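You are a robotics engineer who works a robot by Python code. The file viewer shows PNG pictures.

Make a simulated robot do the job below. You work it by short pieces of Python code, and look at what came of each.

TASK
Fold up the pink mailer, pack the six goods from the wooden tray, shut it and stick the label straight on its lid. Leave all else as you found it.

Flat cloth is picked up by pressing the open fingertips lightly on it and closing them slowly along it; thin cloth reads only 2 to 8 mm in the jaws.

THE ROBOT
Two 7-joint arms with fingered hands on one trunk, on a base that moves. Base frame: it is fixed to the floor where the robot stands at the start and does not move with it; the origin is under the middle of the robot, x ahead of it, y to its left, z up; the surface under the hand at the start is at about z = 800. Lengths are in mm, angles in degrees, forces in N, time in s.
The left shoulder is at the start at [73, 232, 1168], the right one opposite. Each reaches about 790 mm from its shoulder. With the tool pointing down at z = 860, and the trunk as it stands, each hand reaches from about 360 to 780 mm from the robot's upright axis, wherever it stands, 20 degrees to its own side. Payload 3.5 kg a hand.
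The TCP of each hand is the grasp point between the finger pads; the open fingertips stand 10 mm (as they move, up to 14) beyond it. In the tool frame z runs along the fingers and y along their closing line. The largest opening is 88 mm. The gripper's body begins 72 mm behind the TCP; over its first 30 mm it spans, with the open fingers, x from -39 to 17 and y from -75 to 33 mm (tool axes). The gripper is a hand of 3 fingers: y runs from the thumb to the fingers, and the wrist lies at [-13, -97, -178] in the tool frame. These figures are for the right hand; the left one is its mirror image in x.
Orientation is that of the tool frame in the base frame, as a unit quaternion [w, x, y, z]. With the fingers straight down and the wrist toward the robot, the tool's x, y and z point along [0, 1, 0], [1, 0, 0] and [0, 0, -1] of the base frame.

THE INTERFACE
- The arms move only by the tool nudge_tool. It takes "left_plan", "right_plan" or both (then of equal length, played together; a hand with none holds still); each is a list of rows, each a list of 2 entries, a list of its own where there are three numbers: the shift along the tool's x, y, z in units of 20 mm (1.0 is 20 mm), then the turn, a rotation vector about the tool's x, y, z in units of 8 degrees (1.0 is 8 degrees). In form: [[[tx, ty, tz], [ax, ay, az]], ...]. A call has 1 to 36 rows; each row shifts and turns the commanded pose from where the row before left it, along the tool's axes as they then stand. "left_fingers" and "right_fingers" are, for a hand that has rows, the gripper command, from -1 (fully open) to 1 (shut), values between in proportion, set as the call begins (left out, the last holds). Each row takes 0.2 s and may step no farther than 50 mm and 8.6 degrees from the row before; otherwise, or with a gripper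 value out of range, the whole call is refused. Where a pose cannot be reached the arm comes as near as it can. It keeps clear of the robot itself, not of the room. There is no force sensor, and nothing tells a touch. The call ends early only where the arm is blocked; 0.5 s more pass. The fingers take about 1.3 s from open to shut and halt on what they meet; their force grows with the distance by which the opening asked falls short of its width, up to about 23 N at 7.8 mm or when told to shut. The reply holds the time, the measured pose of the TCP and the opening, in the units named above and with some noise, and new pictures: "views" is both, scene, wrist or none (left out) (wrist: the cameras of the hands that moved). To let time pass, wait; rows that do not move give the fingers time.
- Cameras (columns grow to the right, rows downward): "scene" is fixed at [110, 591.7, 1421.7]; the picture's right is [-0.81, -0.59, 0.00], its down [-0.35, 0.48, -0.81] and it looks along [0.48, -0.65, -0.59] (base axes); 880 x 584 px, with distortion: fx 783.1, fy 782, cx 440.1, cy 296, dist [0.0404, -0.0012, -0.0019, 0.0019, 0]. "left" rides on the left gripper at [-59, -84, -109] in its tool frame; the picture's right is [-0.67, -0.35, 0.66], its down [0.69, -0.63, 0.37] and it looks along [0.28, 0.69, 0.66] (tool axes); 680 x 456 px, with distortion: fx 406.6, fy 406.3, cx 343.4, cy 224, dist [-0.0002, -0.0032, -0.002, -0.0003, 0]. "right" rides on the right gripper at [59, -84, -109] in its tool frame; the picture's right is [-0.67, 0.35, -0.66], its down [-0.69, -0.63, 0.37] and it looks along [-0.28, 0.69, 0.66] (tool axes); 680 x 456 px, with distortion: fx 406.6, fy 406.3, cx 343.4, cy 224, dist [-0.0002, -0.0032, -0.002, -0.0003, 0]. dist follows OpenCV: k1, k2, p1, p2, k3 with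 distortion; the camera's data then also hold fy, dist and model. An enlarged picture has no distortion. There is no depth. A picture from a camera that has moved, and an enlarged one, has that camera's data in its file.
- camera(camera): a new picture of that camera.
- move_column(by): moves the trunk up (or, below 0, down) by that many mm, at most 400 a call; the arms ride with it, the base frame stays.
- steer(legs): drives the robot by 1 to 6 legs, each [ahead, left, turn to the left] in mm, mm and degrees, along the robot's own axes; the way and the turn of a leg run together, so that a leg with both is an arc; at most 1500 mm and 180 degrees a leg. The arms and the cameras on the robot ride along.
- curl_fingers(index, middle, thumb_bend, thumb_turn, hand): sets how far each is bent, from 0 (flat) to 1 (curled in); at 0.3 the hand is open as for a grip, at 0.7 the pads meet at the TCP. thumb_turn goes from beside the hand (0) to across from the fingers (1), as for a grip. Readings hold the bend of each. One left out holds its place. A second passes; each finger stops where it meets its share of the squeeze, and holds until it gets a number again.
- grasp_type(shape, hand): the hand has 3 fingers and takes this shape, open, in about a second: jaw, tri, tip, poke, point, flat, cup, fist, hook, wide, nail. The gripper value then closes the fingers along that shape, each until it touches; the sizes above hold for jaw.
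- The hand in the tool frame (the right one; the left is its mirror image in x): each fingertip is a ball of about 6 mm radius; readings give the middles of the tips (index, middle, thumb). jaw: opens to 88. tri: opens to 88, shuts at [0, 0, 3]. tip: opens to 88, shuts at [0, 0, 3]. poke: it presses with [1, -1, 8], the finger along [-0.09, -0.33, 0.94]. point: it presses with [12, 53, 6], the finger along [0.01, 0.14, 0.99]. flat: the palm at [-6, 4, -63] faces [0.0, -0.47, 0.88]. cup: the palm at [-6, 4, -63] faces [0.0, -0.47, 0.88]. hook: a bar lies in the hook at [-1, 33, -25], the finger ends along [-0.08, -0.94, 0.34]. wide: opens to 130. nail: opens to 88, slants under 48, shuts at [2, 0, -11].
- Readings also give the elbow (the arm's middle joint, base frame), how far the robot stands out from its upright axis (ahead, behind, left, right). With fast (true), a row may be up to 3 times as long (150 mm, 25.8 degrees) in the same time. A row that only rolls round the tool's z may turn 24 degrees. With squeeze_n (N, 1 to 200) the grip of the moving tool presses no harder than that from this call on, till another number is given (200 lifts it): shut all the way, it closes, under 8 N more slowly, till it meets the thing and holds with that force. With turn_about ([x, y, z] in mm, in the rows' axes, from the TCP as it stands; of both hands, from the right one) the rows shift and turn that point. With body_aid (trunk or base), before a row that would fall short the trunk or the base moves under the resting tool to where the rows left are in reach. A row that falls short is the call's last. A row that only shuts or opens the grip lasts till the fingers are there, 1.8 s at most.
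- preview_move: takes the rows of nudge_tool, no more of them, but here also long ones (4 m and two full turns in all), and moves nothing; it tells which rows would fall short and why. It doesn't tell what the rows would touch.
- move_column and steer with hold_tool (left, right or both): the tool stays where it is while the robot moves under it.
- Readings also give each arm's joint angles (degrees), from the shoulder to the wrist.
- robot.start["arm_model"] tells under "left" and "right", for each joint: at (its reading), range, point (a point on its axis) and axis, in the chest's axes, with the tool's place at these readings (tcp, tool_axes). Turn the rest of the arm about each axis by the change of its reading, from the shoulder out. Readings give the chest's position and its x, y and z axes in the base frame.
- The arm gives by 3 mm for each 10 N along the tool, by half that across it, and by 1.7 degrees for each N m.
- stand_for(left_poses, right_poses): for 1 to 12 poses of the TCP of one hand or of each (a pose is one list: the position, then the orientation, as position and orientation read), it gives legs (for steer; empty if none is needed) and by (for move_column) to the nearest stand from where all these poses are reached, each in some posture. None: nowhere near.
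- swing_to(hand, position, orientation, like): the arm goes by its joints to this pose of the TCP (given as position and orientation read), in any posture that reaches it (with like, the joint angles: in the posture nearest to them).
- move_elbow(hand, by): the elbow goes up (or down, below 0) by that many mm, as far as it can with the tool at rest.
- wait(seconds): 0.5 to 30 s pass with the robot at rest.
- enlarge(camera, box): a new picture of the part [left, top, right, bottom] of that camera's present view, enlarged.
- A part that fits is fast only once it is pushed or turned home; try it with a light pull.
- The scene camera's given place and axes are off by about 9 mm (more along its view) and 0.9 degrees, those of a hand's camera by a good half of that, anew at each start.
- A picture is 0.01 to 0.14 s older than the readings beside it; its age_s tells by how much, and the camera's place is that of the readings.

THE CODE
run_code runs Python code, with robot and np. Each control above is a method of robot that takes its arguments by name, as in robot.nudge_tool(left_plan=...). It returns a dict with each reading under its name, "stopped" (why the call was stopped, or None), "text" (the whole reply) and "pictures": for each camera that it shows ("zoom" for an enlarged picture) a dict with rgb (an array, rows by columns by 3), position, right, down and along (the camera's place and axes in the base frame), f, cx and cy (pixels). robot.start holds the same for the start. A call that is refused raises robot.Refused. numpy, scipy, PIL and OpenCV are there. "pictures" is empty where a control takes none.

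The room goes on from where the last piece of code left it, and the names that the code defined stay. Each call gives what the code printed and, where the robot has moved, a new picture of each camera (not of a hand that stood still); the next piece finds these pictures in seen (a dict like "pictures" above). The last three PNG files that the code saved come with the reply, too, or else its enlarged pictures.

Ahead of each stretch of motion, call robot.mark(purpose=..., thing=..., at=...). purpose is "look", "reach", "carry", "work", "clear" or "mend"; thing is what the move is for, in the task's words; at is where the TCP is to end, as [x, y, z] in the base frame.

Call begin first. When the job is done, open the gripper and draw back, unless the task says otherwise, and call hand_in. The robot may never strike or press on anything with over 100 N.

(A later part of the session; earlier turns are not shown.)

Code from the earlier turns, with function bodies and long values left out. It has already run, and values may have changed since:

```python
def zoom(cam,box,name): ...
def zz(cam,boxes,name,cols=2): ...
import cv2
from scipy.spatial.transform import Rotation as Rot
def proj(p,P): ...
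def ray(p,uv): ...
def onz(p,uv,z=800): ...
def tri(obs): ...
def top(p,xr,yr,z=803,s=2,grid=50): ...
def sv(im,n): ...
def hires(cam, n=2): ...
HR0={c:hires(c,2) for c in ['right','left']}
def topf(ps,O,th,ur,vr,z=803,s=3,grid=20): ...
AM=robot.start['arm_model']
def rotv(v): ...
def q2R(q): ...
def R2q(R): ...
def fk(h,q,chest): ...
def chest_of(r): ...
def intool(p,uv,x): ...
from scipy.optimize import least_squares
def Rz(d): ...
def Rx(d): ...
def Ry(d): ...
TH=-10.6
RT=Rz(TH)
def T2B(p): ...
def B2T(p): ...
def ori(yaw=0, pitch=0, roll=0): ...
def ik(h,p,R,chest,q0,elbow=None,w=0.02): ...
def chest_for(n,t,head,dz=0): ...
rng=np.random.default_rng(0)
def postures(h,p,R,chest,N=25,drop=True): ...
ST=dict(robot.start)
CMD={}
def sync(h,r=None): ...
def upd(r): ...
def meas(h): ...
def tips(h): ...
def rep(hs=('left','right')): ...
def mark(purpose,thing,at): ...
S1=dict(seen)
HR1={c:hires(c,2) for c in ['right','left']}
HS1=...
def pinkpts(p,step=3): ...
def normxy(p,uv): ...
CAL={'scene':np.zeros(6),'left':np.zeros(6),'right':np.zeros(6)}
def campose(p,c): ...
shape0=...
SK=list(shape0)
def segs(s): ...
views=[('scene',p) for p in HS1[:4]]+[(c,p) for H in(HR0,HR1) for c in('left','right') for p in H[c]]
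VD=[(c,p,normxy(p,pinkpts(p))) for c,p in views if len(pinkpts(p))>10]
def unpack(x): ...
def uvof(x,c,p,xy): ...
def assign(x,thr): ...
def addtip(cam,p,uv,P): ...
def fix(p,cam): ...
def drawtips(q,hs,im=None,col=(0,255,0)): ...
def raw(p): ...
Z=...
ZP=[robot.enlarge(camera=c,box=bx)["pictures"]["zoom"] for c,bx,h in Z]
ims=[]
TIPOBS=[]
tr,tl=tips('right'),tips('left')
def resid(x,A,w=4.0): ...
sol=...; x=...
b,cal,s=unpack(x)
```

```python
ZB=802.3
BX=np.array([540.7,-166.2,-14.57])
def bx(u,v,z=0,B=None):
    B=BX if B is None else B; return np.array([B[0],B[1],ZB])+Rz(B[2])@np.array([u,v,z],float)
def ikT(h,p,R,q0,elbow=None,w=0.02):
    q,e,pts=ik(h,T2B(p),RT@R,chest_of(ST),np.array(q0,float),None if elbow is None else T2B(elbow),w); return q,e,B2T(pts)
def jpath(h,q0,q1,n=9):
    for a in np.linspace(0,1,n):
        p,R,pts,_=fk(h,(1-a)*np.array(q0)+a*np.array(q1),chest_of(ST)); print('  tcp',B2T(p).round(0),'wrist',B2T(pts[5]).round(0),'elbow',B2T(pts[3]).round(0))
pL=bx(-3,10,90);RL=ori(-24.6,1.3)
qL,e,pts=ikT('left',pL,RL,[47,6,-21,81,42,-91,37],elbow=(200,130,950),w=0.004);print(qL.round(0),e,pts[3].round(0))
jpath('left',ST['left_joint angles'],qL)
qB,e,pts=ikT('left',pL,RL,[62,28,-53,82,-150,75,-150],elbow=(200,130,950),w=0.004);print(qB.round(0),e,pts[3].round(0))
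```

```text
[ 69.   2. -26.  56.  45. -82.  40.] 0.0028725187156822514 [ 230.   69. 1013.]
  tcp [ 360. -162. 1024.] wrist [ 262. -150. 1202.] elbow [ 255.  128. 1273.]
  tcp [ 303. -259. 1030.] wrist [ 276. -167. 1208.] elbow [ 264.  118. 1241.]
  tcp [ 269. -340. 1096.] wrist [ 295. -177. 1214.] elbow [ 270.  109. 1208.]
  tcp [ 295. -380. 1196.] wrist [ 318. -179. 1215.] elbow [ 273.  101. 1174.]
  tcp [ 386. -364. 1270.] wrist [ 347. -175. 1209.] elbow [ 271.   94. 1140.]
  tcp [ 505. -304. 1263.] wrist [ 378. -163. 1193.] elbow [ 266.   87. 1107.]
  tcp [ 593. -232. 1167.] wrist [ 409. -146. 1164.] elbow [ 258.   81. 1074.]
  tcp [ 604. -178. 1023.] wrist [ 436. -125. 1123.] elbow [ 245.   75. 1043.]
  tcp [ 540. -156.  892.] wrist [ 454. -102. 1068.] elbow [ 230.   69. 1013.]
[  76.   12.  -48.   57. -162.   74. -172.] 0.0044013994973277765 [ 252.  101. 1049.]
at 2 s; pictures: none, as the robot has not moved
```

```python
def swing(h,p,R,like=None):
    kw={} if like is None else dict(like=[float(a) for a in like])
    r=upd(robot.swing_to(hand=h,position=[float(a) for a in T2B(p)],orientation=R2q(RT@R),**kw)); CMD[h]=(np.array(p,float),R.copy()); return r
def rows_for(h,way):
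    p,R=CMD[h]; rows=[]
    for P,Q in way:
        rows.append([[float(a) for a in R.T@(P-p)/20],[float(a) for a in np.degrees(Rot.from_matrix(R.T@Q).as_rotvec())/8]]); p,R=P,Q
    return rows
def lin(a,b,n):
    (p,R),(P,Q)=a,b; w=Rot.from_matrix(R.T@Q).as_rotvec()
    return [(p+(np.asarray(P)-p)*k/n,R@rotv(w*k/n)) for k in range(1,n+1)]
def nsteps(a,b,mm,dg): return max(1,int(np.ceil(max(np.linalg.norm(np.asarray(b[0])-a[0])/mm,np.degrees(Rot.from_matrix(a[1].T@b[1]).magnitude())/dg)-1e-6)))
def path(h,wps,mm=30,dg=8,start=None):
    a=CMD[h] if start is None else start; out=[]
    for w in wps:
        m=w[2] if len(w)>2 else mm; b_=(np.asarray(w[0],float),w[1]); out+=lin(a,b_,nsteps(a,b_,m,dg)); a=b_
    return out
def play(left=None,right=None,lf=None,rf=None,**kw):
    W={h:w for h,w in(('left',left),('right',right)) if w}
    n=max(len(w) for w in W.values()); W={h:w+[w[-1]]*(n-len(w)) for h,w in W.items()}
    for i in range(0,n,36):
        a=dict(kw)
        for h,w in W.items(): a[h+'_plan']=rows_for(h,w[i:i+36])
        if i==0:
            if lf is not None: a['left_fingers']=lf
            if rf is not None: a['right_fingers']=rf
        r=upd(robot.nudge_tool(**a))
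        for h,w in W.items(): CMD[h]=w[i:i+36][-1]
        if r['stopped']: print('STOP',r['stopped'],r['text'][:600]); return False
    return True
def preview(left=None,right=None):
    a={h+'_plan':rows_for(h,w[:36]) for h,w in(('left',left),('right',right)) if w}
    if len(a)==2:
        n=max(map(len,a.values())); a={k:v+[[[0,0,0],[0,0,0]]]*(n-len(v)) for k,v in a.items()}
    print(robot.preview_move(**a)['text'][:700])
mark('reach','pink mailer',pL)
r=swing('left',pL,RL,qL); print(r['text'][:300]); rep()
```

```text
time: 6.5
left_position: [504.1, -253.2, 889.4]
left_orientation: [0.009, 0.887, 0.461, 0.004]
left_finger_gap: 87.7
left_shape: jaw
left_bend: [0.3, 0.3, 0.3, 0.97]
left_fingertips: [[-4.8, 48.7, 2.3], [9.0, 49.6, 3.5], [0.4, -49.4, 1.2]]
left_joint angles: [68.0, 2.0, -24.5, 58.0, 44.0, -83.2, 40.
left T [ 542.1 -156.1  889.4] err [ 1.8 -0.4 -2.9] rot [0.  0.2 0.1] gap 87.7 bend [0.3, 0.3, 0.3, 0.97] 
   tips [[584.4, -180.7, 888.1], [591.0, -168.5, 886.9], [497.3, -135.3, 887.2]] q [68, 2, -24, 58, 44, -83, 40] elb [ 226.   69. 1006.]
right T [ 275.3 -479.4 1024. ] err [-0.   0.7 -0.7] rot [ 0.1  0.1 -0. ] gap 87.7 bend [0.3, 0.3, 0.3, 0.97] 
   tips [[324.1, -474.2, 1021.9], [325.3, -488.1, 1021.1], [225.0, -479.6, 1024.1]] q [22, 145, -32, 138, 94, -18, 55] elb [ -47. -531. 1381.]
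at 6 s; pictures: scene, left
```

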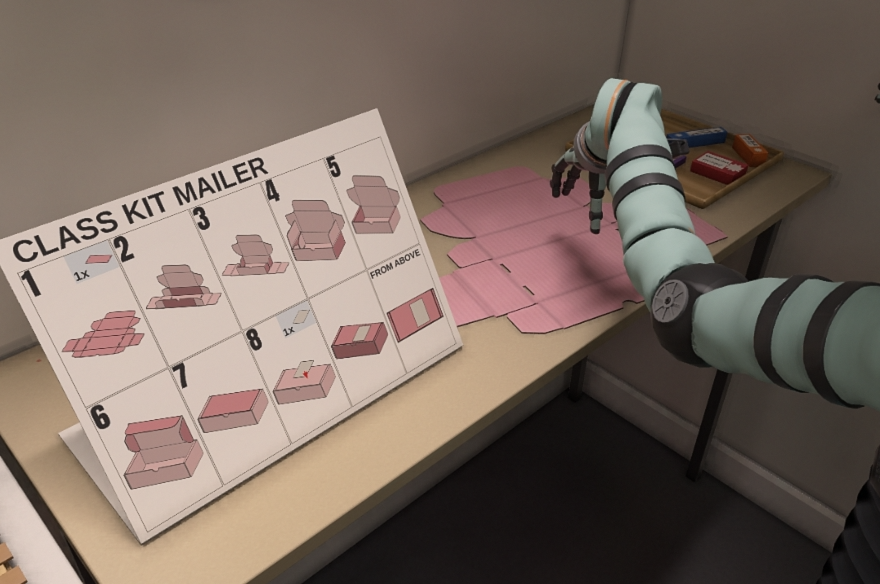

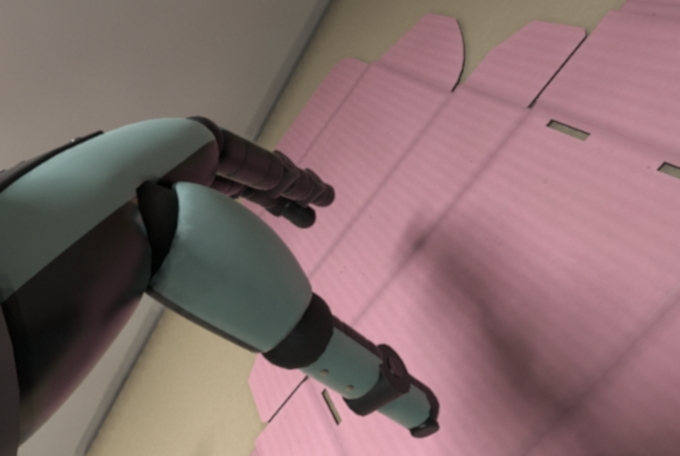

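```python
HL2=hires('left',2)
VD+=[('left',p,normxy(p,pinkpts(p))) for p in HL2 if len(pinkpts(p))>10]
zp=robot.enlarge(camera='scene',box=[520,150,650,236])["pictures"]["zoom"]
for thr in(3.5,2,1.5):
    A=assign(x,thr); sol=least_squares(resid,x,args=(A,),max_nfev=30); x=sol.x
    r_=resid(x,A); n_=sum(len(a[3]) for a in A); print(n_,np.median(np.abs(r_[:n_]))*4,x[:4].round(2),(r_[n_:n_+16]*.6).round(1))
b,cal,s=unpack(x); print({k:v.round(2) for k,v in cal.items()}); print({k:float(v) for k,v in zip(SK,s.round(1))})
CAL.update({k:v.copy() for k,v in cal.items()})
sv(drawtips(fix(zp,'scene'),['left']),'a.png')
mark('reach','pink mailer',bx(-3,10,7))
play(left=path('left',[(bx(-3,10,30),RL,25),(bx(-3,10,16),RL,7)])); rep(['left'])
```

```text
3371 0.24210602648950408 [ 540.11 -167.09  -14.66  803.34] [-0.5  0.6 -0.5 -0.2 -0.3  0.2  0.  -0.1 -1.5 -0.7 -0.1  0.5  0.   0.4
 -0.9 -0.8]
4093 0.2832888803386311 [ 539.99 -167.04  -14.65  803.98] [-0.6  0.4 -0.7 -0.4 -0.3  0.2  0.  -0.1 -1.6 -0.8  0.   0.6  0.2  0.5
 -0.8 -0.8]
3921 0.27069096537542237 [ 540.02 -166.89  -14.66  804.39] [-0.5  0.6 -0.5 -0.2 -0.4  0.2 -0.1 -0.1 -1.4 -0.5  0.   0.6  0.2  0.6
 -0.6 -0.7]
{'scene': array([-1.51, -2.05, -5.5 , -0.35, -0.05, -0.66]), 'left': array([ 0.22,  8.67, -0.88,  0.11, -0.19, -0.22]), 'right': array([-5.81, -2.56, 11.83,  0.86,  0.19, -0.13])}
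{'uF': 117.1, 'uT': 282.1, 'vT': 92.3, 'vW': 148.5, 'vE': 156.8, 'uE0': 62.0, 'uS': 60.0, 'vI': 239.6, 'uI0': 53.7, 'uI1': 50.5, 'w0': 220.1, 'w1': 202.4, 'e0': 115.3, 'e1': 113.0, 'e2': 99.1, 'sv0': 101.5, 'sv1': 104.2, 'su0': 18.7, 'su1': 41.5}
left T [ 540.3 -157.8  817.7] err [ 0.  -2.  -0.6] rot [-0.   0.   0.1] gap 87.7 bend [0.3, 0.3, 0.3, 0.97] 
   tips [[582.7, -182.4, 816.5], [589.3, -170.2, 815.3], [495.6, -137.0, 815.4]] q [64, 1, -28, 50, 38, -70, 36] elb [218.  68. 988.]
at 8 s; pictures: scene, left, a.png
```

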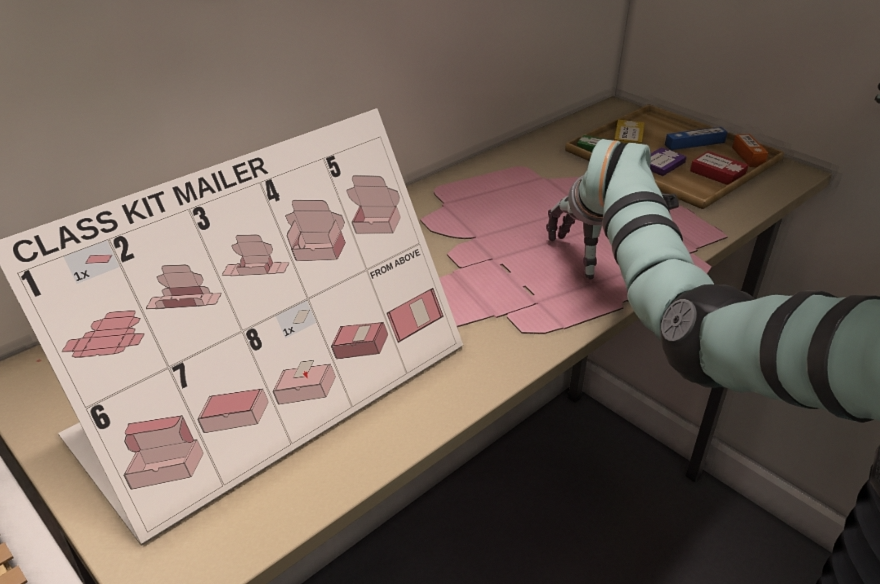

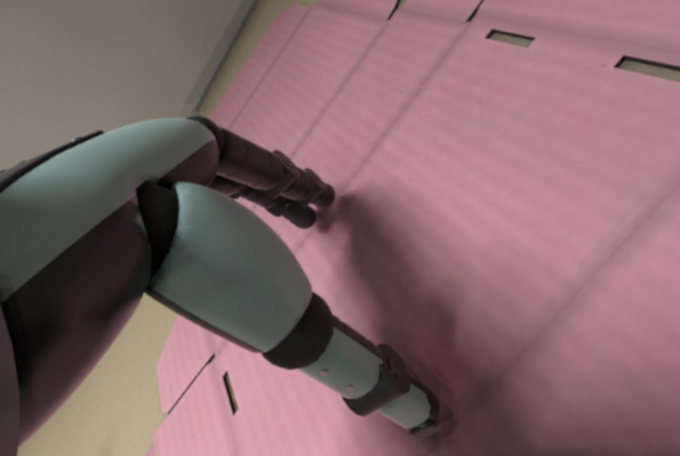

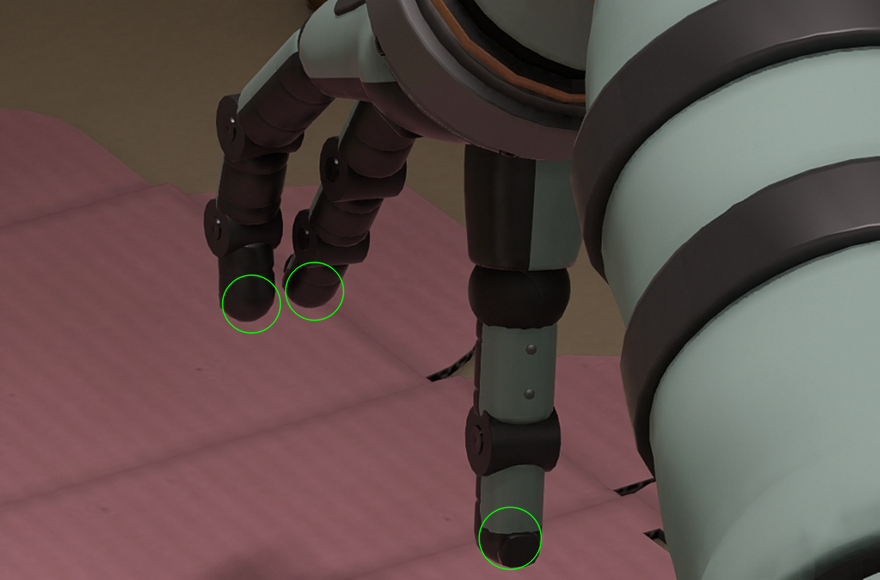

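```python
for z in(10,7.5):
    play(left=path('left',[(bx(-3,10,z),RL,3)])); rep(['left']); print(ST['left_fingertips'])
```

```text
left T [ 540.3 -156.2  812.3] err [ 0.  -0.4  0. ] rot [-0.   0.   0.1] gap 87.7 bend [0.3, 0.3, 0.3, 0.97] 
   tips [[582.7, -180.7, 811.1], [589.3, -168.6, 809.9], [495.6, -135.4, 810.0]] q [64, 1, -28, 50, 38, -68, 35] elb [218.  67. 989.]
[[-4.8, 48.7, 2.3], [9.0, 49.6, 3.5], [0.4, -49.4, 1.2]]
left T [ 540.2 -156.8  811.3] err [-0.1 -1.   1.5] rot [-0.1  0.1  0.1] gap 87.7 bend [0.3, 0.3, 0.3, 0.97] 
   tips [[582.5, -181.4, 810.1], [589.1, -169.2, 808.8], [495.4, -136.0, 809.0]] q [64, 0, -29, 49, 38, -68, 35] elb [218.  67. 989.]
[[-4.8, 48.7, 2.3], [9.0, 49.6, 3.5], [0.4, -49.4, 1.2]]
at 10 s; pictures: scene, left
```

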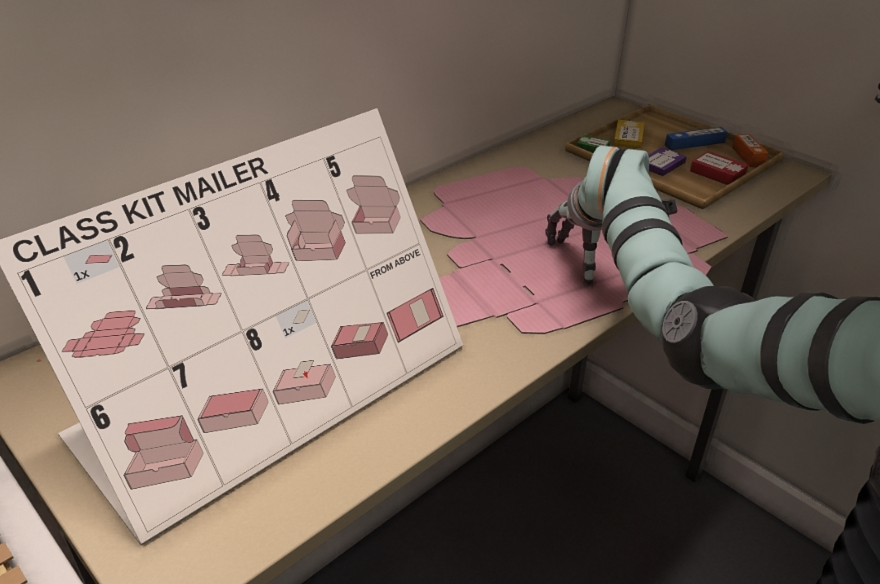

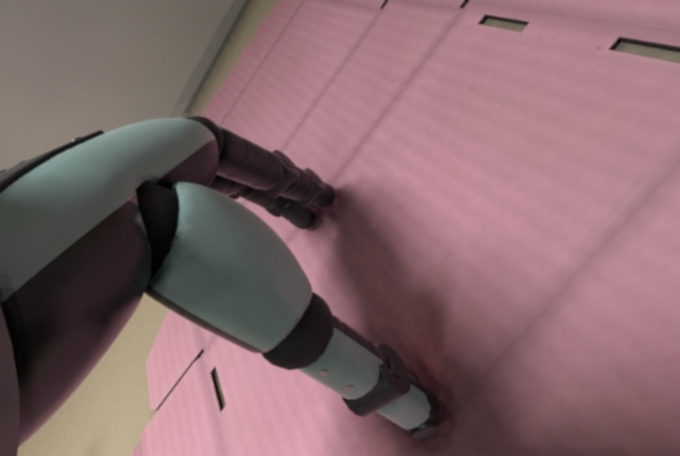

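```python
ZB=802.8
BX1=np.array([447,-170,0.5])
mark('work','pink mailer',bx(-3,10,5.5,BX1))
w=path('left',[(bx(-3,10,5.5),RL,3)])
for a in np.linspace(0,1,11)[1:]:
    B=BX+(BX1-BX)*a; w.append((bx(-3,10,5.5,B),ori(B[2]-10,1.3)))
play(left=w); rep(['left']); print(ST['left_fingertips'])
def scz(box): return fix(robot.enlarge(camera='scene',box=box)["pictures"]["zoom"],'scene')
def cam(c): return fix(robot.camera(camera=c)["pictures"][c],c)
q=scz([410,160,780,405])
sv(topf(q,BX1[:2],0,(-140,300),(-260,260),z=ZB),"a.png")
```

```text
left T [ 442.9 -160.1  809.6] err [-1.  -0.   1.3] rot [-0.1 -0.2 -0.1] gap 87.8 bend [0.3, 0.28, 0.29, 0.97] 
   tips [[490.2, -172.9, 808.6], [496.1, -159.3, 807.3], [394.3, -151.4, 807.1]] q [51, 5, -42, 81, 34, -94, 75] elb [176. 100. 934.]
[[-4.8, 48.7, 2.3], [9.6, 52.3, 3.7], [0.4, -49.4, 1.2]]
at 12 s; pictures: scene, left, a.png
```

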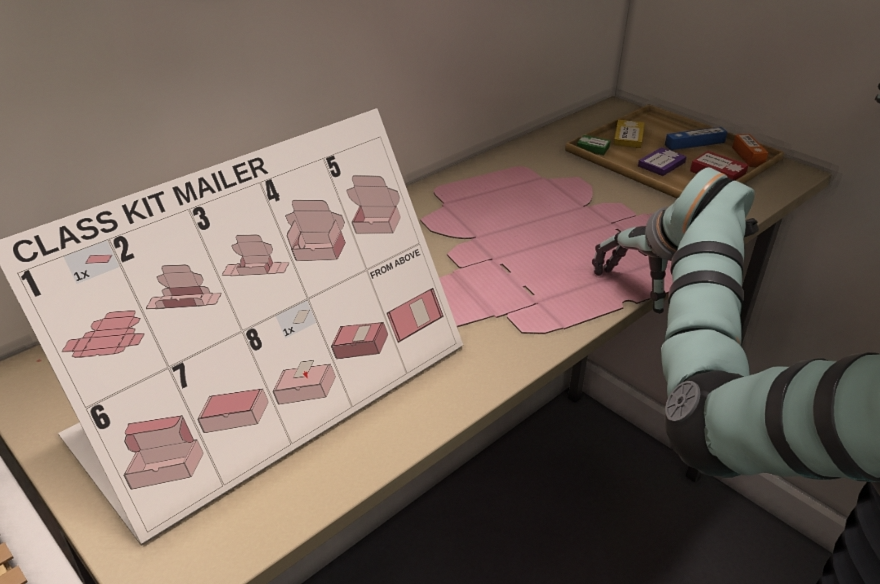

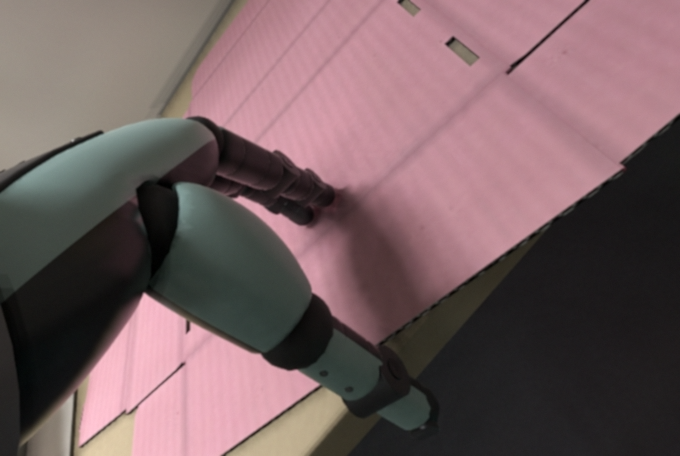

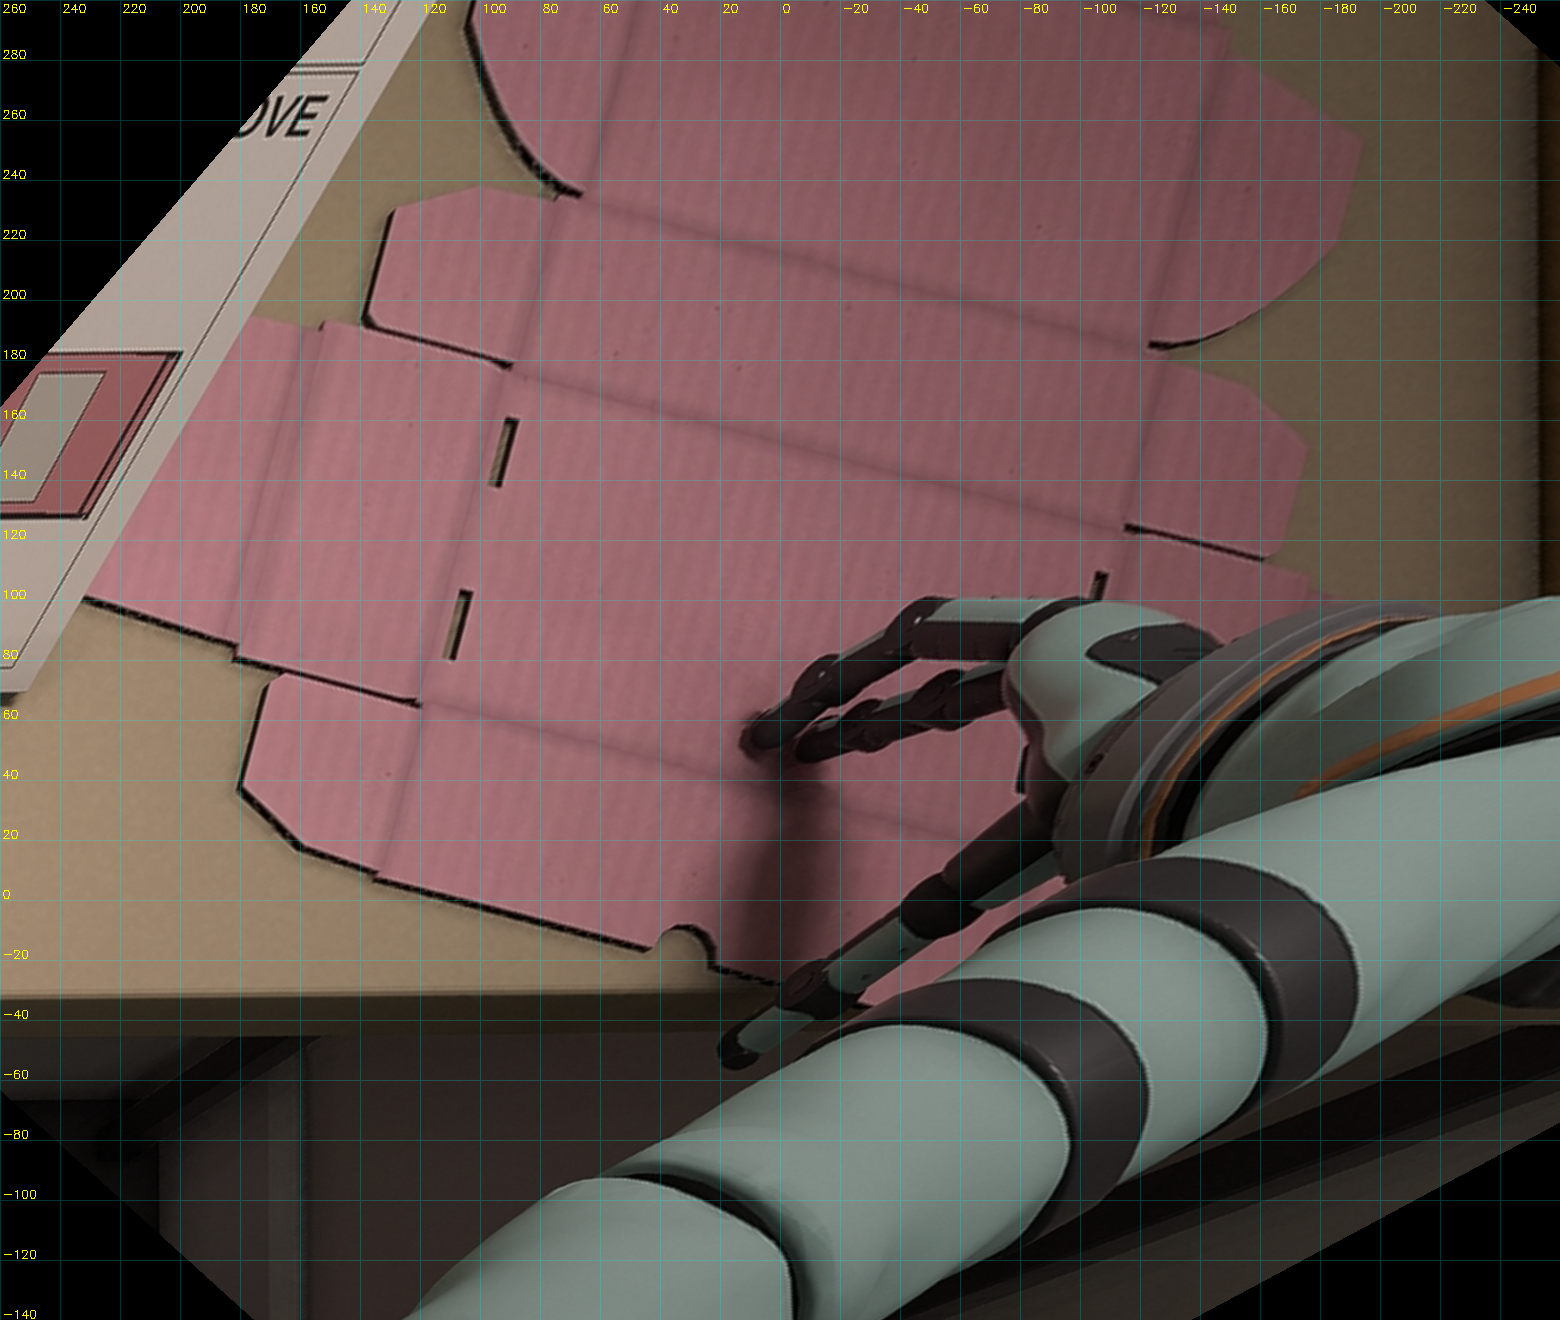

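```python
q=scz([575,235,635,275]); q2=scz([625,285,685,325])
q3=fix(robot.enlarge(camera='left',box=[250,160,370,240])["pictures"]["zoom"],'left')
br=lambda im,g=1.8:np.clip(im.astype(float)*g,0,255).astype(np.uint8)
sv(np.hstack([br(q['rgb']),br(q2['rgb'])]),'a.png'); sv(br(q3['rgb']),'b.png')
sv(topf(scz([410,160,780,405]),BX[:2],BX[2],(-140,300),(-260,260),z=ZB,s=2),"c.png")
print(ST['time'])
```

```text
12.3
at 12 s; pictures: a.png, b.png, c.png
```

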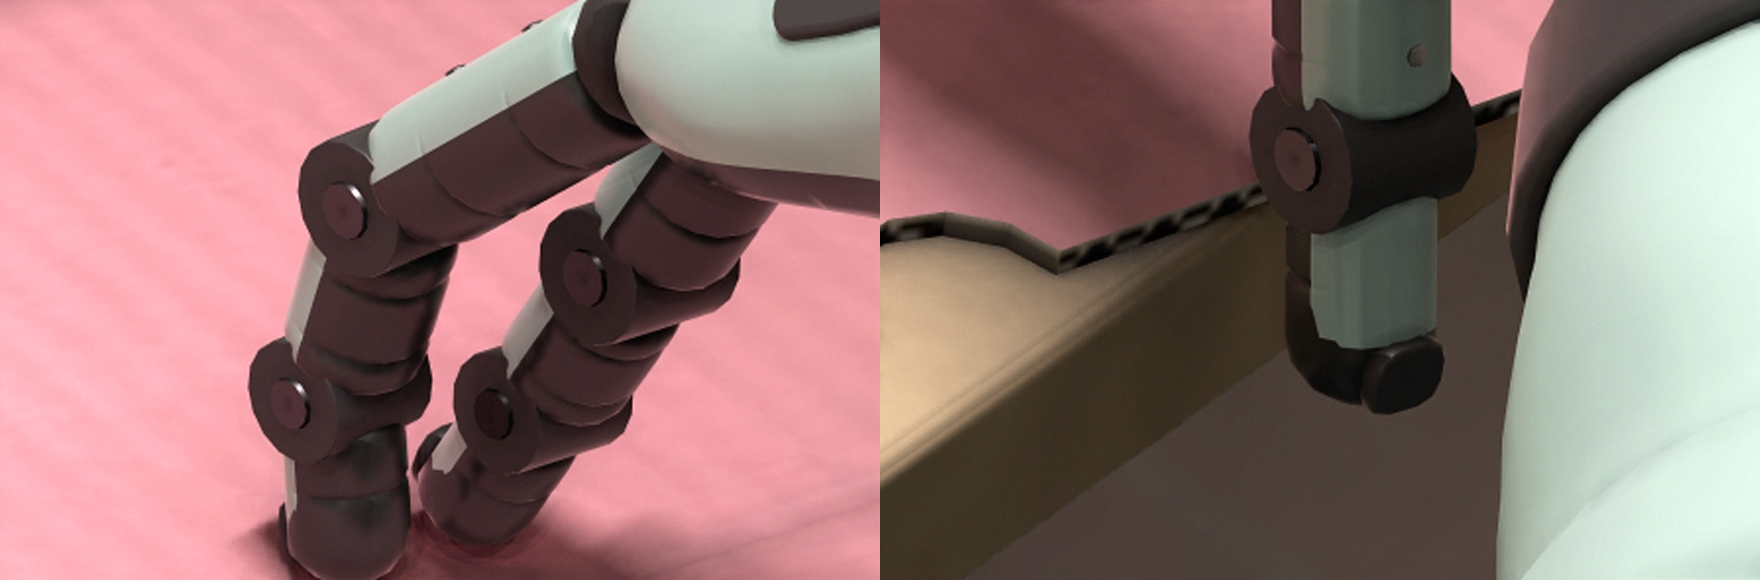

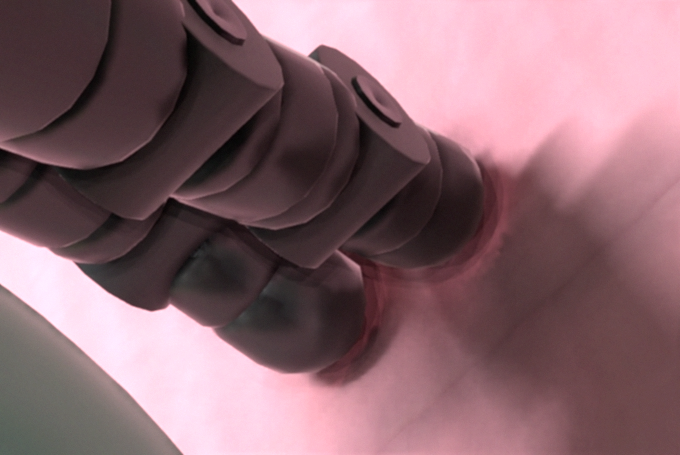

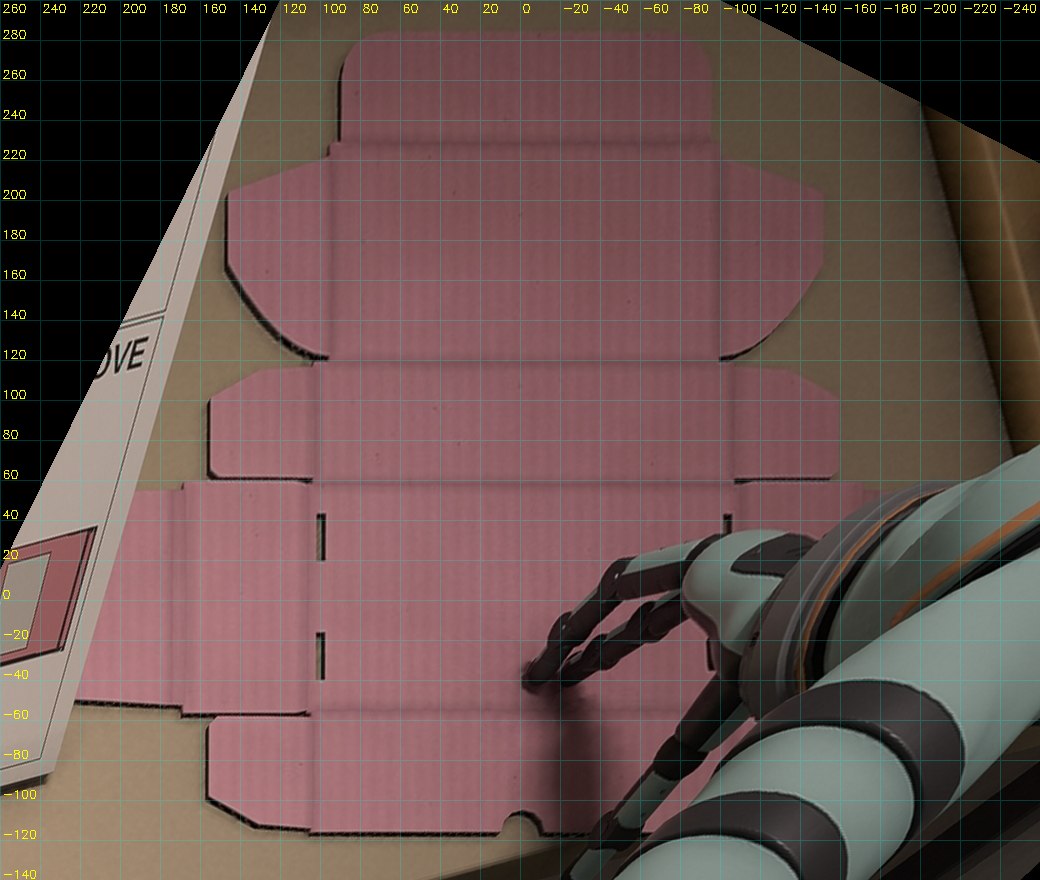

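```python
ZB=802.3
BX=np.array([540.7,-166.2,-14.57])
def at_tip(h,P,R,i=1,tip=None):
    t_=np.array(ST[h+'_fingertips'][i] if tip is None else tip); return (np.asarray(P,float)-R@t_,R)
ML=[9,49.6,3.5]; MR=[-8.8,50,2.7]
RLh=ori(-8,-1.5); RRh=ori(-4,-1.5)
aR=at_tip('right',bx(67,-197,45),RRh,tip=MR)
qR,e,pts=ikT('right',*aR,[39,14,-15,93,50,-95,32],elbow=(150,-470,950),w=0.004);print(qR.round(0),e,pts[3].round(0))
jpath('right',ST['right_joint angles'],qR)
aL=at_tip('left',bx(67,197,45),RLh,tip=ML)
wl=path('left',[(CMD['left'][0]+[10,10,30],CMD['left'][1]),aL],mm=40); preview(left=wl)
wr=path('right',[aR],mm=40); preview(right=wr)
```

```text
[ 42.  32. -15.  88.  53. -96.  57.] 0.00014242261041661885 [ 158. -470.  949.]
  tcp [ 273. -479. 1026.] wrist [ 176. -492. 1204.] elbow [ -46. -533. 1382.]
  tcp [ 312. -486. 1021.] wrist [ 205. -504. 1192.] elbow [ -33. -583. 1331.]
  tcp [ 353. -492. 1013.] wrist [ 236. -511. 1177.] elbow [ -13. -619. 1272.]
  tcp [ 394. -495. 1001.] wrist [ 268. -513. 1159.] elbow [  13. -637. 1208.]
  tcp [ 431. -492.  983.] wrist [ 300. -507. 1137.] elbow [  44. -637. 1143.]
  tcp [ 464. -481.  957.] wrist [ 332. -492. 1111.] elbow [  76. -619. 1081.]
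  tcp [ 489. -457.  925.] wrist [ 363. -465. 1084.] elbow [ 108. -583. 1026.]
  tcp [ 504. -418.  888.] wrist [ 392. -424. 1057.] elbow [ 137. -532.  981.]
  tcp [ 507. -361.  851.] wrist [ 414. -368. 1032.] elbow [ 158. -470.  949.]
every row is in reach
left fingertips at the last pose, as now bent (base frame): [[640.0, -126.0, 849.0], [647.0, -113.0, 847.0], [548.0, -89.0, 852.0]]
every row is in reach
right fingertips at the last pose, as now bent (base frame): [[479.0, -455.0, 850.0], [477.0, -469.0, 849.0], [382.0, -435.0, 853.0]]
at 12 s; pictures: scene
```

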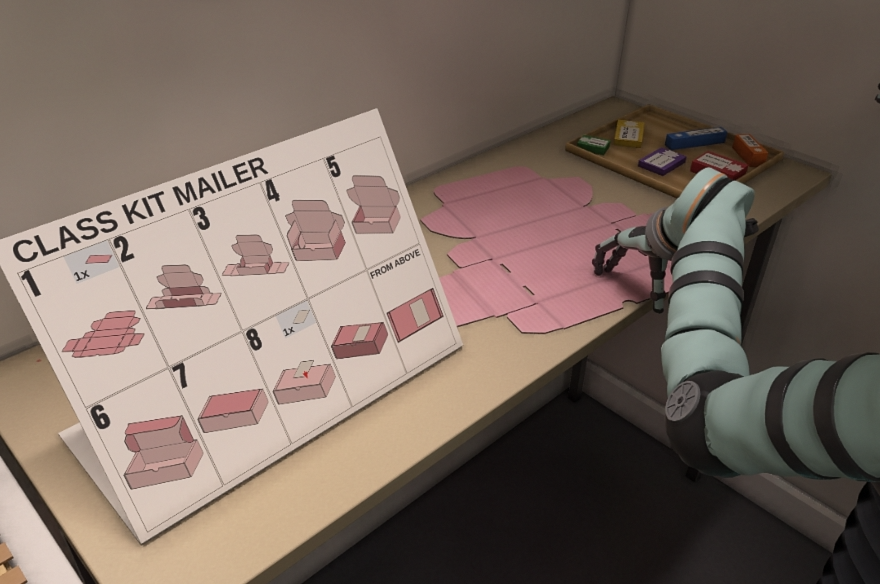

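```python
def simq(h,way,every=3,show=True):
    q=np.array(ST[h+'_joint angles'],float); out=[]
    for i,(p,R) in enumerate(way):
        q,e,pts=ikT(h,p,R,q); out.append((q,e,pts))
        if show and(i%every==0 or i==len(way)-1): print(i,'q',q.round(0),'e %.1f'%e,'wrist',pts[5].round(0),'elbow',pts[3].round(0))
    return out
o=simq('right',wr,2)
n=10
wl=lin(CMD['left'],(CMD['left'][0]+[8,8,22],CMD['left'][1]),1); wl+=lin(wl[-1],aL,n-1)
wr=lin(CMD['right'],aR,n)
if min(pt[2][3][1] for pt in o)>-600:
    mark('reach','pink mailer',aL[0])
    play(left=wl[:4],right=wr[:4]); rep()
    if B2T(ST['right_elbow'])[1]>-590: play(left=wl[4:],right=wr[4:]); rep()
```

```text
0 q [  9. 134. -17. 133.  82. -29.  72.] e 0.0 wrist [ 208. -478. 1181.] elbow [  -8. -566. 1348.]
2 q [-29. 141.  15. 121.  68. -27.  93.] e 0.0 wrist [ 267. -446. 1139.] elbow [  79. -541. 1335.]
4 q [-55. 147.  38. 106.  69. -32.  94.] e 0.0 wrist [ 326. -415. 1096.] elbow [ 141. -524. 1287.]
6 q [-66. 147.  48. 100.  63. -29.  95.] e 50.5 wrist [ 343. -416. 1076.] elbow [ 152. -530. 1257.]
7 q [-66. 147.  48. 100.  58. -26.  99.] e 87.4 wrist [ 343. -421. 1074.] elbow [ 151. -530. 1257.]
left T [502.3 -99.8 839.3] err [-0.6 -0.3  1.7] rot [-0.2 -0.  -0.1] gap 87.9 bend [0.3, 0.3, 0.29, 0.97] 
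   tips [[549.7, -112.2, 837.4], [553.2, -98.9, 837.2], [453.6, -91.6, 837.7]] q [59, 15, -42, 76, 46, -89, 71] elb [217. 142. 976.]
right T [ 368.  -430.1  952.9] err [ 0.1  2.5 -2.4] rot [ 0.2 -0.1  0. ] gap 87.7 bend [0.3, 0.3, 0.3, 0.97] 
   tips [[416.9, -426.3, 950.5], [417.7, -440.2, 949.7], [317.7, -428.8, 953.3]] q [-34, 137, 23, 121, 70, -33, 91] elb [  78. -555. 1317.]
left T [570.4 -31.3 848.5] err [-34.4 -36.9  -3.6] rot [-0.2 -0.8 -0.4] gap 87.9 bend [0.3, 0.3, 0.29, 0.97] 
   tips [[617.8, -43.1, 845.7], [621.2, -29.8, 845.4], [521.6, -23.7, 847.9]] q [65, 19, -37, 60, 51, -78, 54] elb [ 239.  155. 1012.]
right T [ 438.  -398.1  902.4] err [-68.8 -36.7  51.1] rot [ 0.  -0.4  1.1] gap 87.7 bend [0.3, 0.3, 0.3, 0.97] 
   tips [[487.0, -395.5, 899.4], [487.4, -409.4, 898.7], [387.8, -395.6, 903.3]] q [-67, 146, 52, 102, 71, -38, 91] elb [ 150. -534. 1258.]
at 17 s; pictures: scene, right, left
```

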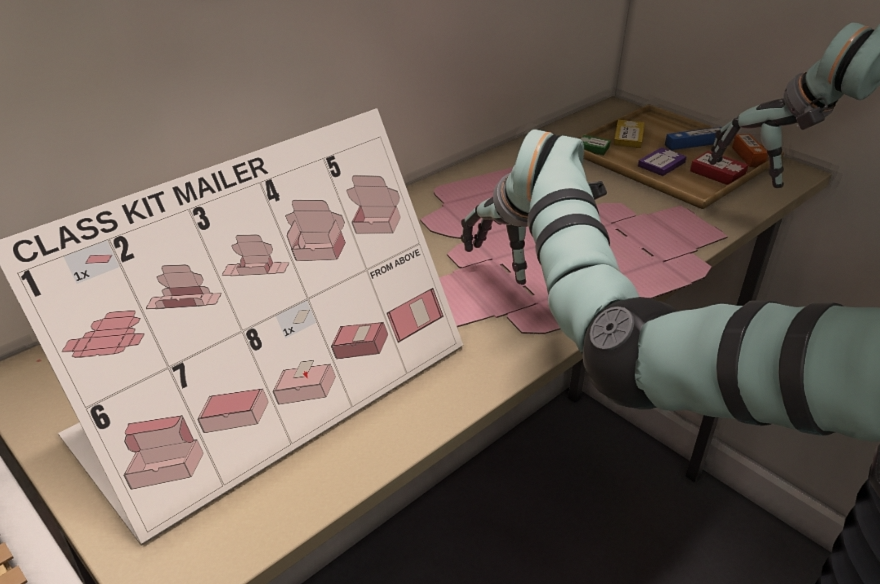

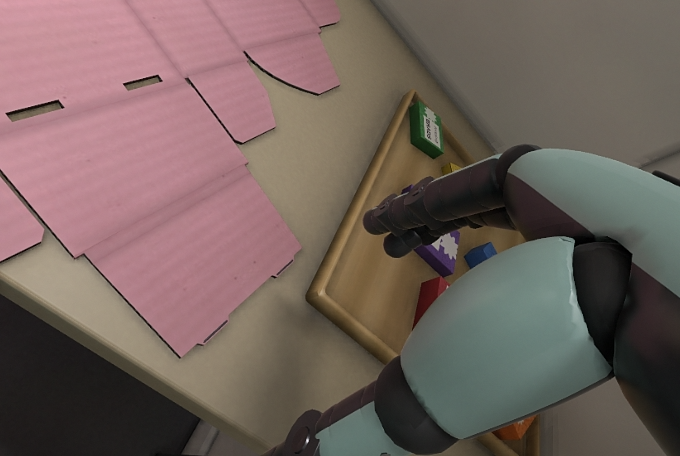

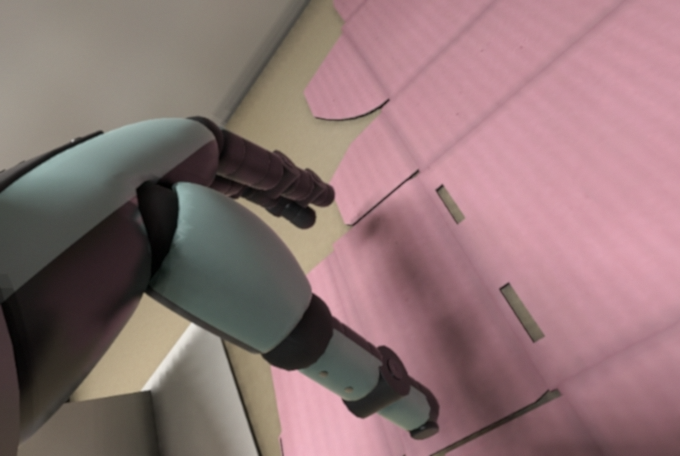

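```python
sync('left');sync('right')
jpath('right',ST['right_joint angles'],qR)
zz("left",[[0,280,300,456]],"a.png",cols=1)
HR3=hires('right',2); HL3=hires('left',2)
```

```text
tcp [ 436. -396.  906.] wrist [ 342. -404. 1085.] elbow [ 151. -534. 1256.]
  tcp [ 455. -539.  998.] wrist [ 332. -497. 1154.] elbow [  86. -577. 1279.]
  tcp [ 424. -660. 1052.] wrist [ 298. -579. 1189.] elbow [  23. -614. 1264.]
  tcp [ 377. -741. 1048.] wrist [ 262. -641. 1181.] elbow [ -24. -639. 1215.]
  tcp [ 349. -772.  994.] wrist [ 246. -672. 1138.] elbow [ -40. -649. 1143.]
  tcp [ 358. -743.  918.] wrist [ 263. -661. 1078.] elbow [ -23. -638. 1066.]
  tcp [ 402. -656.  854.] wrist [ 311. -605. 1027.] elbow [  25. -604. 1000.]
  tcp [ 462. -523.  828.] wrist [ 371. -503. 1008.] elbow [  92. -547.  958.]
  tcp [ 508. -362.  850.] wrist [ 416. -368. 1031.] elbow [ 160. -470.  949.]
at 17 s; pictures: a.png
```

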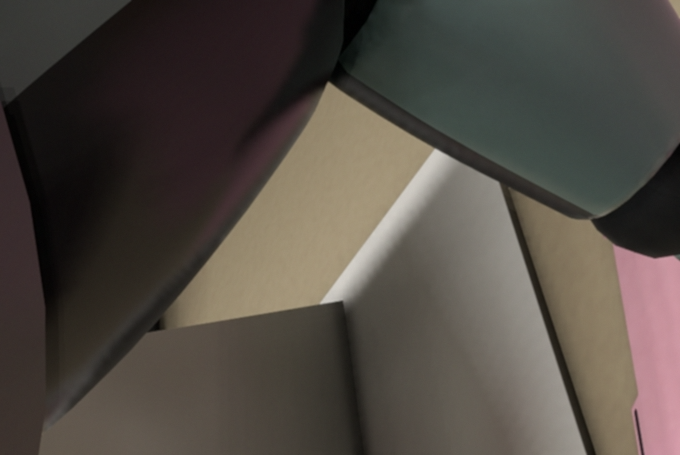

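```python
qs=fix(S1['scene'],'scene')
print('table corners',onz(qs,(830,172),800).round(0),onz(qs,(615,97),800).round(0),'floor/wall',onz(qs,(830,556),0).round(0),onz(qs,(600,410),0).round(0))
chN=chest_for(-65,-40,TH-8)
print(B2T(chest_of(ST)[0]).round(0),B2T(chest_for(-102,-112,-10.4)[0]).round(0))
q0=np.array(ST['right_joint angles'],float)
qR,e,pts=ik('right',T2B(aR[0]),RT@aR[1],chN,np.array([42,32,-15,88,53,-96,57.]),elbow=T2B((150,-450,950)),w=0.004); print(qR.round(0),e)
lo,hi=np.array(AM['right']['range']).T
def pathpts(qm,n=9):
    out=[]
    for qa,qb in((q0,qm),(qm,qR)):
        for a in np.linspace(0,1,n):
            p,R,pts,_=fk('right',qa+(qb-qa)*a,chN); out.append((B2T(p),RT.T@R,B2T(pts)))
    return out
def cost(qm):
    o=pathpts(qm); P=np.array([a[0] for a in o]); 
    return np.concatenate([np.diff(P,axis=0).ravel(),np.maximum(0,-520-P[:,1])*3,np.maximum(0,P[:,1]+300)*3,np.maximum(0,880-P[:-2,2])*3,[Rot.from_matrix(a[1].T@b[1]).magnitude()*100 for a,b in zip(o,o[1:])]])
best=min((least_squares(cost,np.clip((q0+qR)/2+rng.normal(0,25,7),lo+5,hi-5),bounds=(lo+3,hi-3)) for i in range(6)),key=lambda s:s.cost)
qm=best.x;print(qm.round(0))
for p,R,pts in pathpts(qm): print(p.round(0),pts[5].round(0),pts[3].round(0),R[:,2].round(2))
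```

```text
table corners [ 429. -692.  800.] [ 870. -686.  800.] floor/wall [ 177. -687.    0.] [ 765. -673.    0.]
[ -83. -108. 1148.] [ -89. -114. 1148.]
[ 45.  34. -19.  85.  57. -90.  50.] 0.00010400806446342228
[  4. 112. -23. 127. 126.  19. -19.]
[ 420. -403.  906.] [ 325. -398. 1085.] [ 118. -499. 1256.] [-0.02  0.01 -1.  ]
[ 397. -423.  921.] [ 308. -427. 1103.] [  94. -507. 1277.] [-0.04  0.01 -1.  ]
[ 377. -437.  936.] [ 286. -453. 1117.] [  67. -516. 1291.] [-0.04  0.05 -1.  ]
[ 361. -445.  949.] [ 263. -476. 1124.] [  40. -525. 1299.] [ 0.    0.1  -0.99]
[ 349. -448.  961.] [ 240. -493. 1126.] [  14. -535. 1299.] [ 0.07  0.16 -0.98]
[ 342. -447.  971.] [ 218. -505. 1121.] [  -9. -545. 1292.] [ 0.17  0.23 -0.96]
[ 339. -443.  979.] [ 200. -509. 1110.] [ -28. -554. 1280.] [ 0.27  0.28 -0.92]
[ 340. -438.  983.] [ 185. -506. 1096.] [ -41. -563. 1263.] [ 0.38  0.31 -0.87]
[ 342. -430.  984.] [ 176. -496. 1080.] [ -48. -571. 1243.] [ 0.46  0.33 -0.82]
[ 342. -430.  984.] [ 176. -496. 1080.] [ -48. -571. 1243.] [ 0.46  0.33 -0.82]
[ 356. -418.  979.] [ 199. -505. 1073.] [ -49. -584. 1196.] [ 0.43  0.39 -0.82]
[ 372. -412.  966.] [ 224. -509. 1065.] [ -39. -589. 1148.] [ 0.38  0.41 -0.83]
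[ 392. -410.  946.] [ 252. -507. 1056.] [ -21. -585. 1101.] [ 0.33  0.38 -0.86]
[ 416. -408.  923.] [ 283. -497. 1047.] [   5. -573. 1058.] [ 0.27  0.33 -0.9 ]
[ 442. -405.  899.] [ 315. -480. 1038.] [  38. -552. 1021.] [ 0.21  0.26 -0.94]
[ 468. -397.  877.] [ 349. -453. 1032.] [  73. -522.  992.] [ 0.14  0.18 -0.97]
[ 490. -382.  860.] [ 383. -415. 1030.] [ 110. -485.  972.] [ 0.06  0.1  -0.99]
[ 507. -361.  851.] [ 414. -368. 1032.] [ 145. -441.  960.] [-0.03  0.   -1.  ]
at 17 s; pictures: none, as the robot has not moved
```

```python
mark('mend','pink mailer',aR[0])
r=upd(robot.steer(legs=[[31.5,79.4,-8.2]])); sync('left');sync('right'); rep(); print(ST['robot x, y, heading'],B2T(list(ST['robot x, y, heading'][:2])+[0]))
chN=chest_of(ST)
qR,e,pts=ikT('right',*aR,qR,elbow=(150,-450,950),w=0.004)
o=pathpts(qm); emin=min(a[2][3][1] for a in o); print('elbow min t',emin, 'tcp min z',min(a[0][2] for a in o))
if emin>-600:
    p,R,_=o[8]
    swing('right',p,R,qm); rep(['right'])
```

```text
left T [610.1 -52.5 848.7] err [0. 0. 0.] rot [0. 0. 0.] gap 87.9 bend [0.3, 0.3, 0.29, 0.97] 
   tips [[655.3, -71.1, 845.8], [660.6, -58.4, 845.5], [562.9, -37.9, 848.1]] q [65, 19, -37, 61, 51, -78, 54] elb [ 307.  179. 1006.]
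right T [ 425.8 -396.4  903.3] err [0. 0. 0.] rot [0. 0. 0.] gap 87.7 bend [0.3, 0.3, 0.3, 0.97] 
   tips [[474.6, -400.9, 900.2], [473.1, -414.7, 899.5], [376.5, -386.7, 904.3]] q [-67, 146, 52, 102, 71, -38, 91] elb [ 120. -490. 1258.]
[-65.0, -19.2, -18.6] [-60.35893176 -30.82919649   0.        ]
elbow min t -578.0804128226805 tcp min z 851.3079028141216
right T [ 345.7 -421.1  985.1] err [-0.6 -0.3  1.1] rot [-0.1 -0.1  0.2] gap 87.7 bend [0.3, 0.3, 0.3, 0.97] 
   tips [[388.8, -417.6, 1008.3], [391.8, -430.6, 1004.1], [301.6, -419.0, 961.0]] q [-10, 113, -10, 126, 126, 20, -19] elb [ -45. -561. 1247.]
at 21 s; pictures: scene, right, left
```

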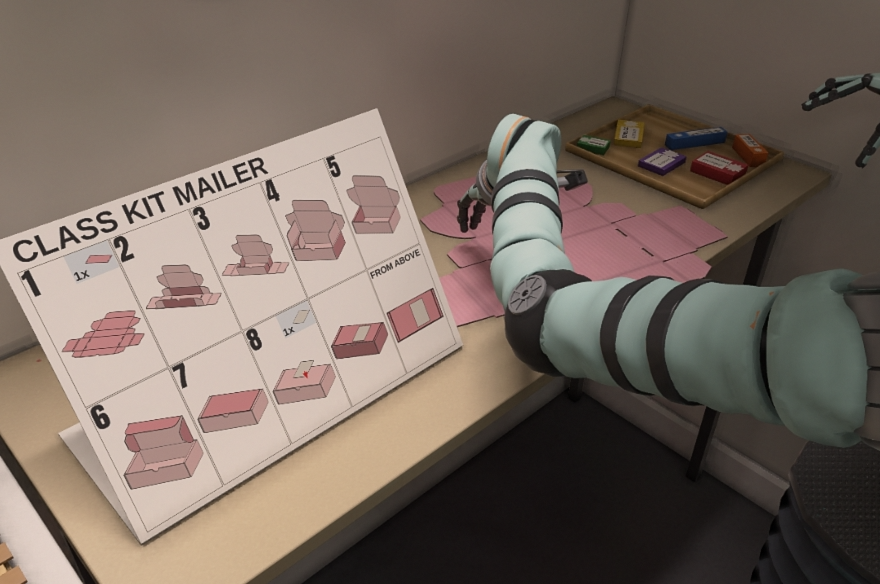

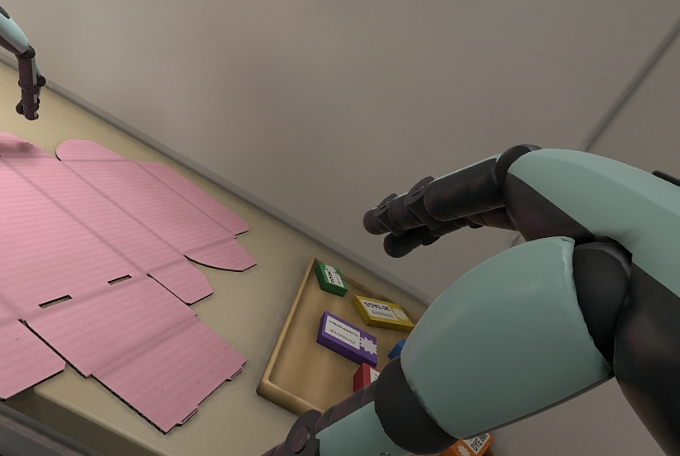

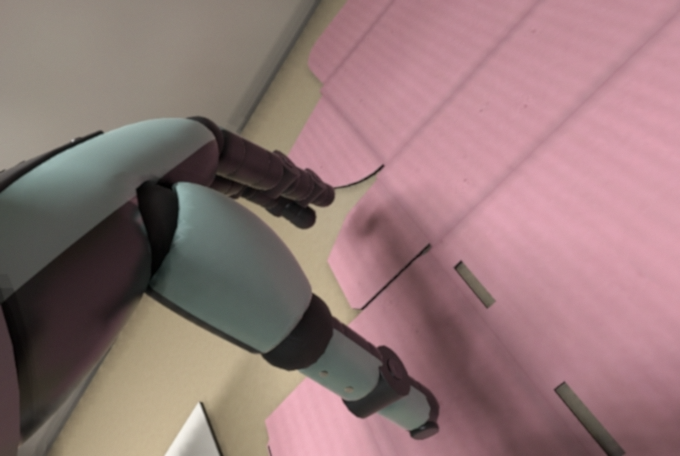

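```python
HR4=hires('right',2); HL4=hires('left',2)
jpath('right',ST['right_joint angles'],qR)
ps=[fk('right',np.array(ST['right_joint angles'])*(1-a)+a*qR,chest_of(ST)) for a in np.linspace(0,1,12)]
if min(B2T(p[2][3])[1] for p in ps)>-600 and min(B2T(p[0])[2] for p in ps)>845:
    mark('reach','pink mailer',aR[0]); swing('right',*aR,qR); rep()
```

```text
tcp [ 344. -419.  987.] wrist [ 177. -484. 1083.] elbow [ -45. -560. 1248.]
  tcp [ 355. -421.  986.] wrist [ 193. -502. 1080.] elbow [ -56. -573. 1203.]
  tcp [ 367. -426.  974.] wrist [ 212. -513. 1072.] elbow [ -55. -578. 1155.]
  tcp [ 384. -430.  953.] wrist [ 236. -517. 1061.] elbow [ -42. -576. 1107.]
  tcp [ 405. -431.  926.] wrist [ 265. -511. 1049.] elbow [ -17. -566. 1062.]
  tcp [ 430. -426.  899.] wrist [ 299. -495. 1038.] elbow [  17. -547. 1023.]
  tcp [ 457. -413.  876.] wrist [ 337. -465. 1030.] elbow [  57. -519.  993.]
  tcp [ 483. -391.  860.] wrist [ 376. -423. 1030.] elbow [ 100. -483.  974.]
  tcp [ 506. -362.  857.] wrist [ 412. -368. 1036.] elbow [ 143. -440.  966.]
left T [610.  -52.6 848.5] err [-0.1 -0.1 -0.2] rot [0. 0. 0.] gap 87.9 bend [0.3, 0.3, 0.29, 0.97] 
   tips [[655.2, -71.2, 845.6], [660.5, -58.5, 845.3], [562.8, -38.0, 847.9]] q [65, 19, -38, 60, 51, -77, 54] elb [ 305.  182. 1015.]
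right T [ 505.9 -361.   850.3] err [-0.9  0.5 -1. ] rot [0.  0.2 0.1] gap 87.8 bend [0.3, 0.3, 0.3, 0.97] 
   tips [[554.9, -359.2, 846.8], [555.1, -373.1, 846.1], [455.8, -357.6, 851.7]] q [44, 35, -19, 86, 58, -90, 49] elb [ 141. -441.  966.]
at 24 s; pictures: scene, right, 111_zoom.png, 112_zoom.png, 113_zoom.png
```

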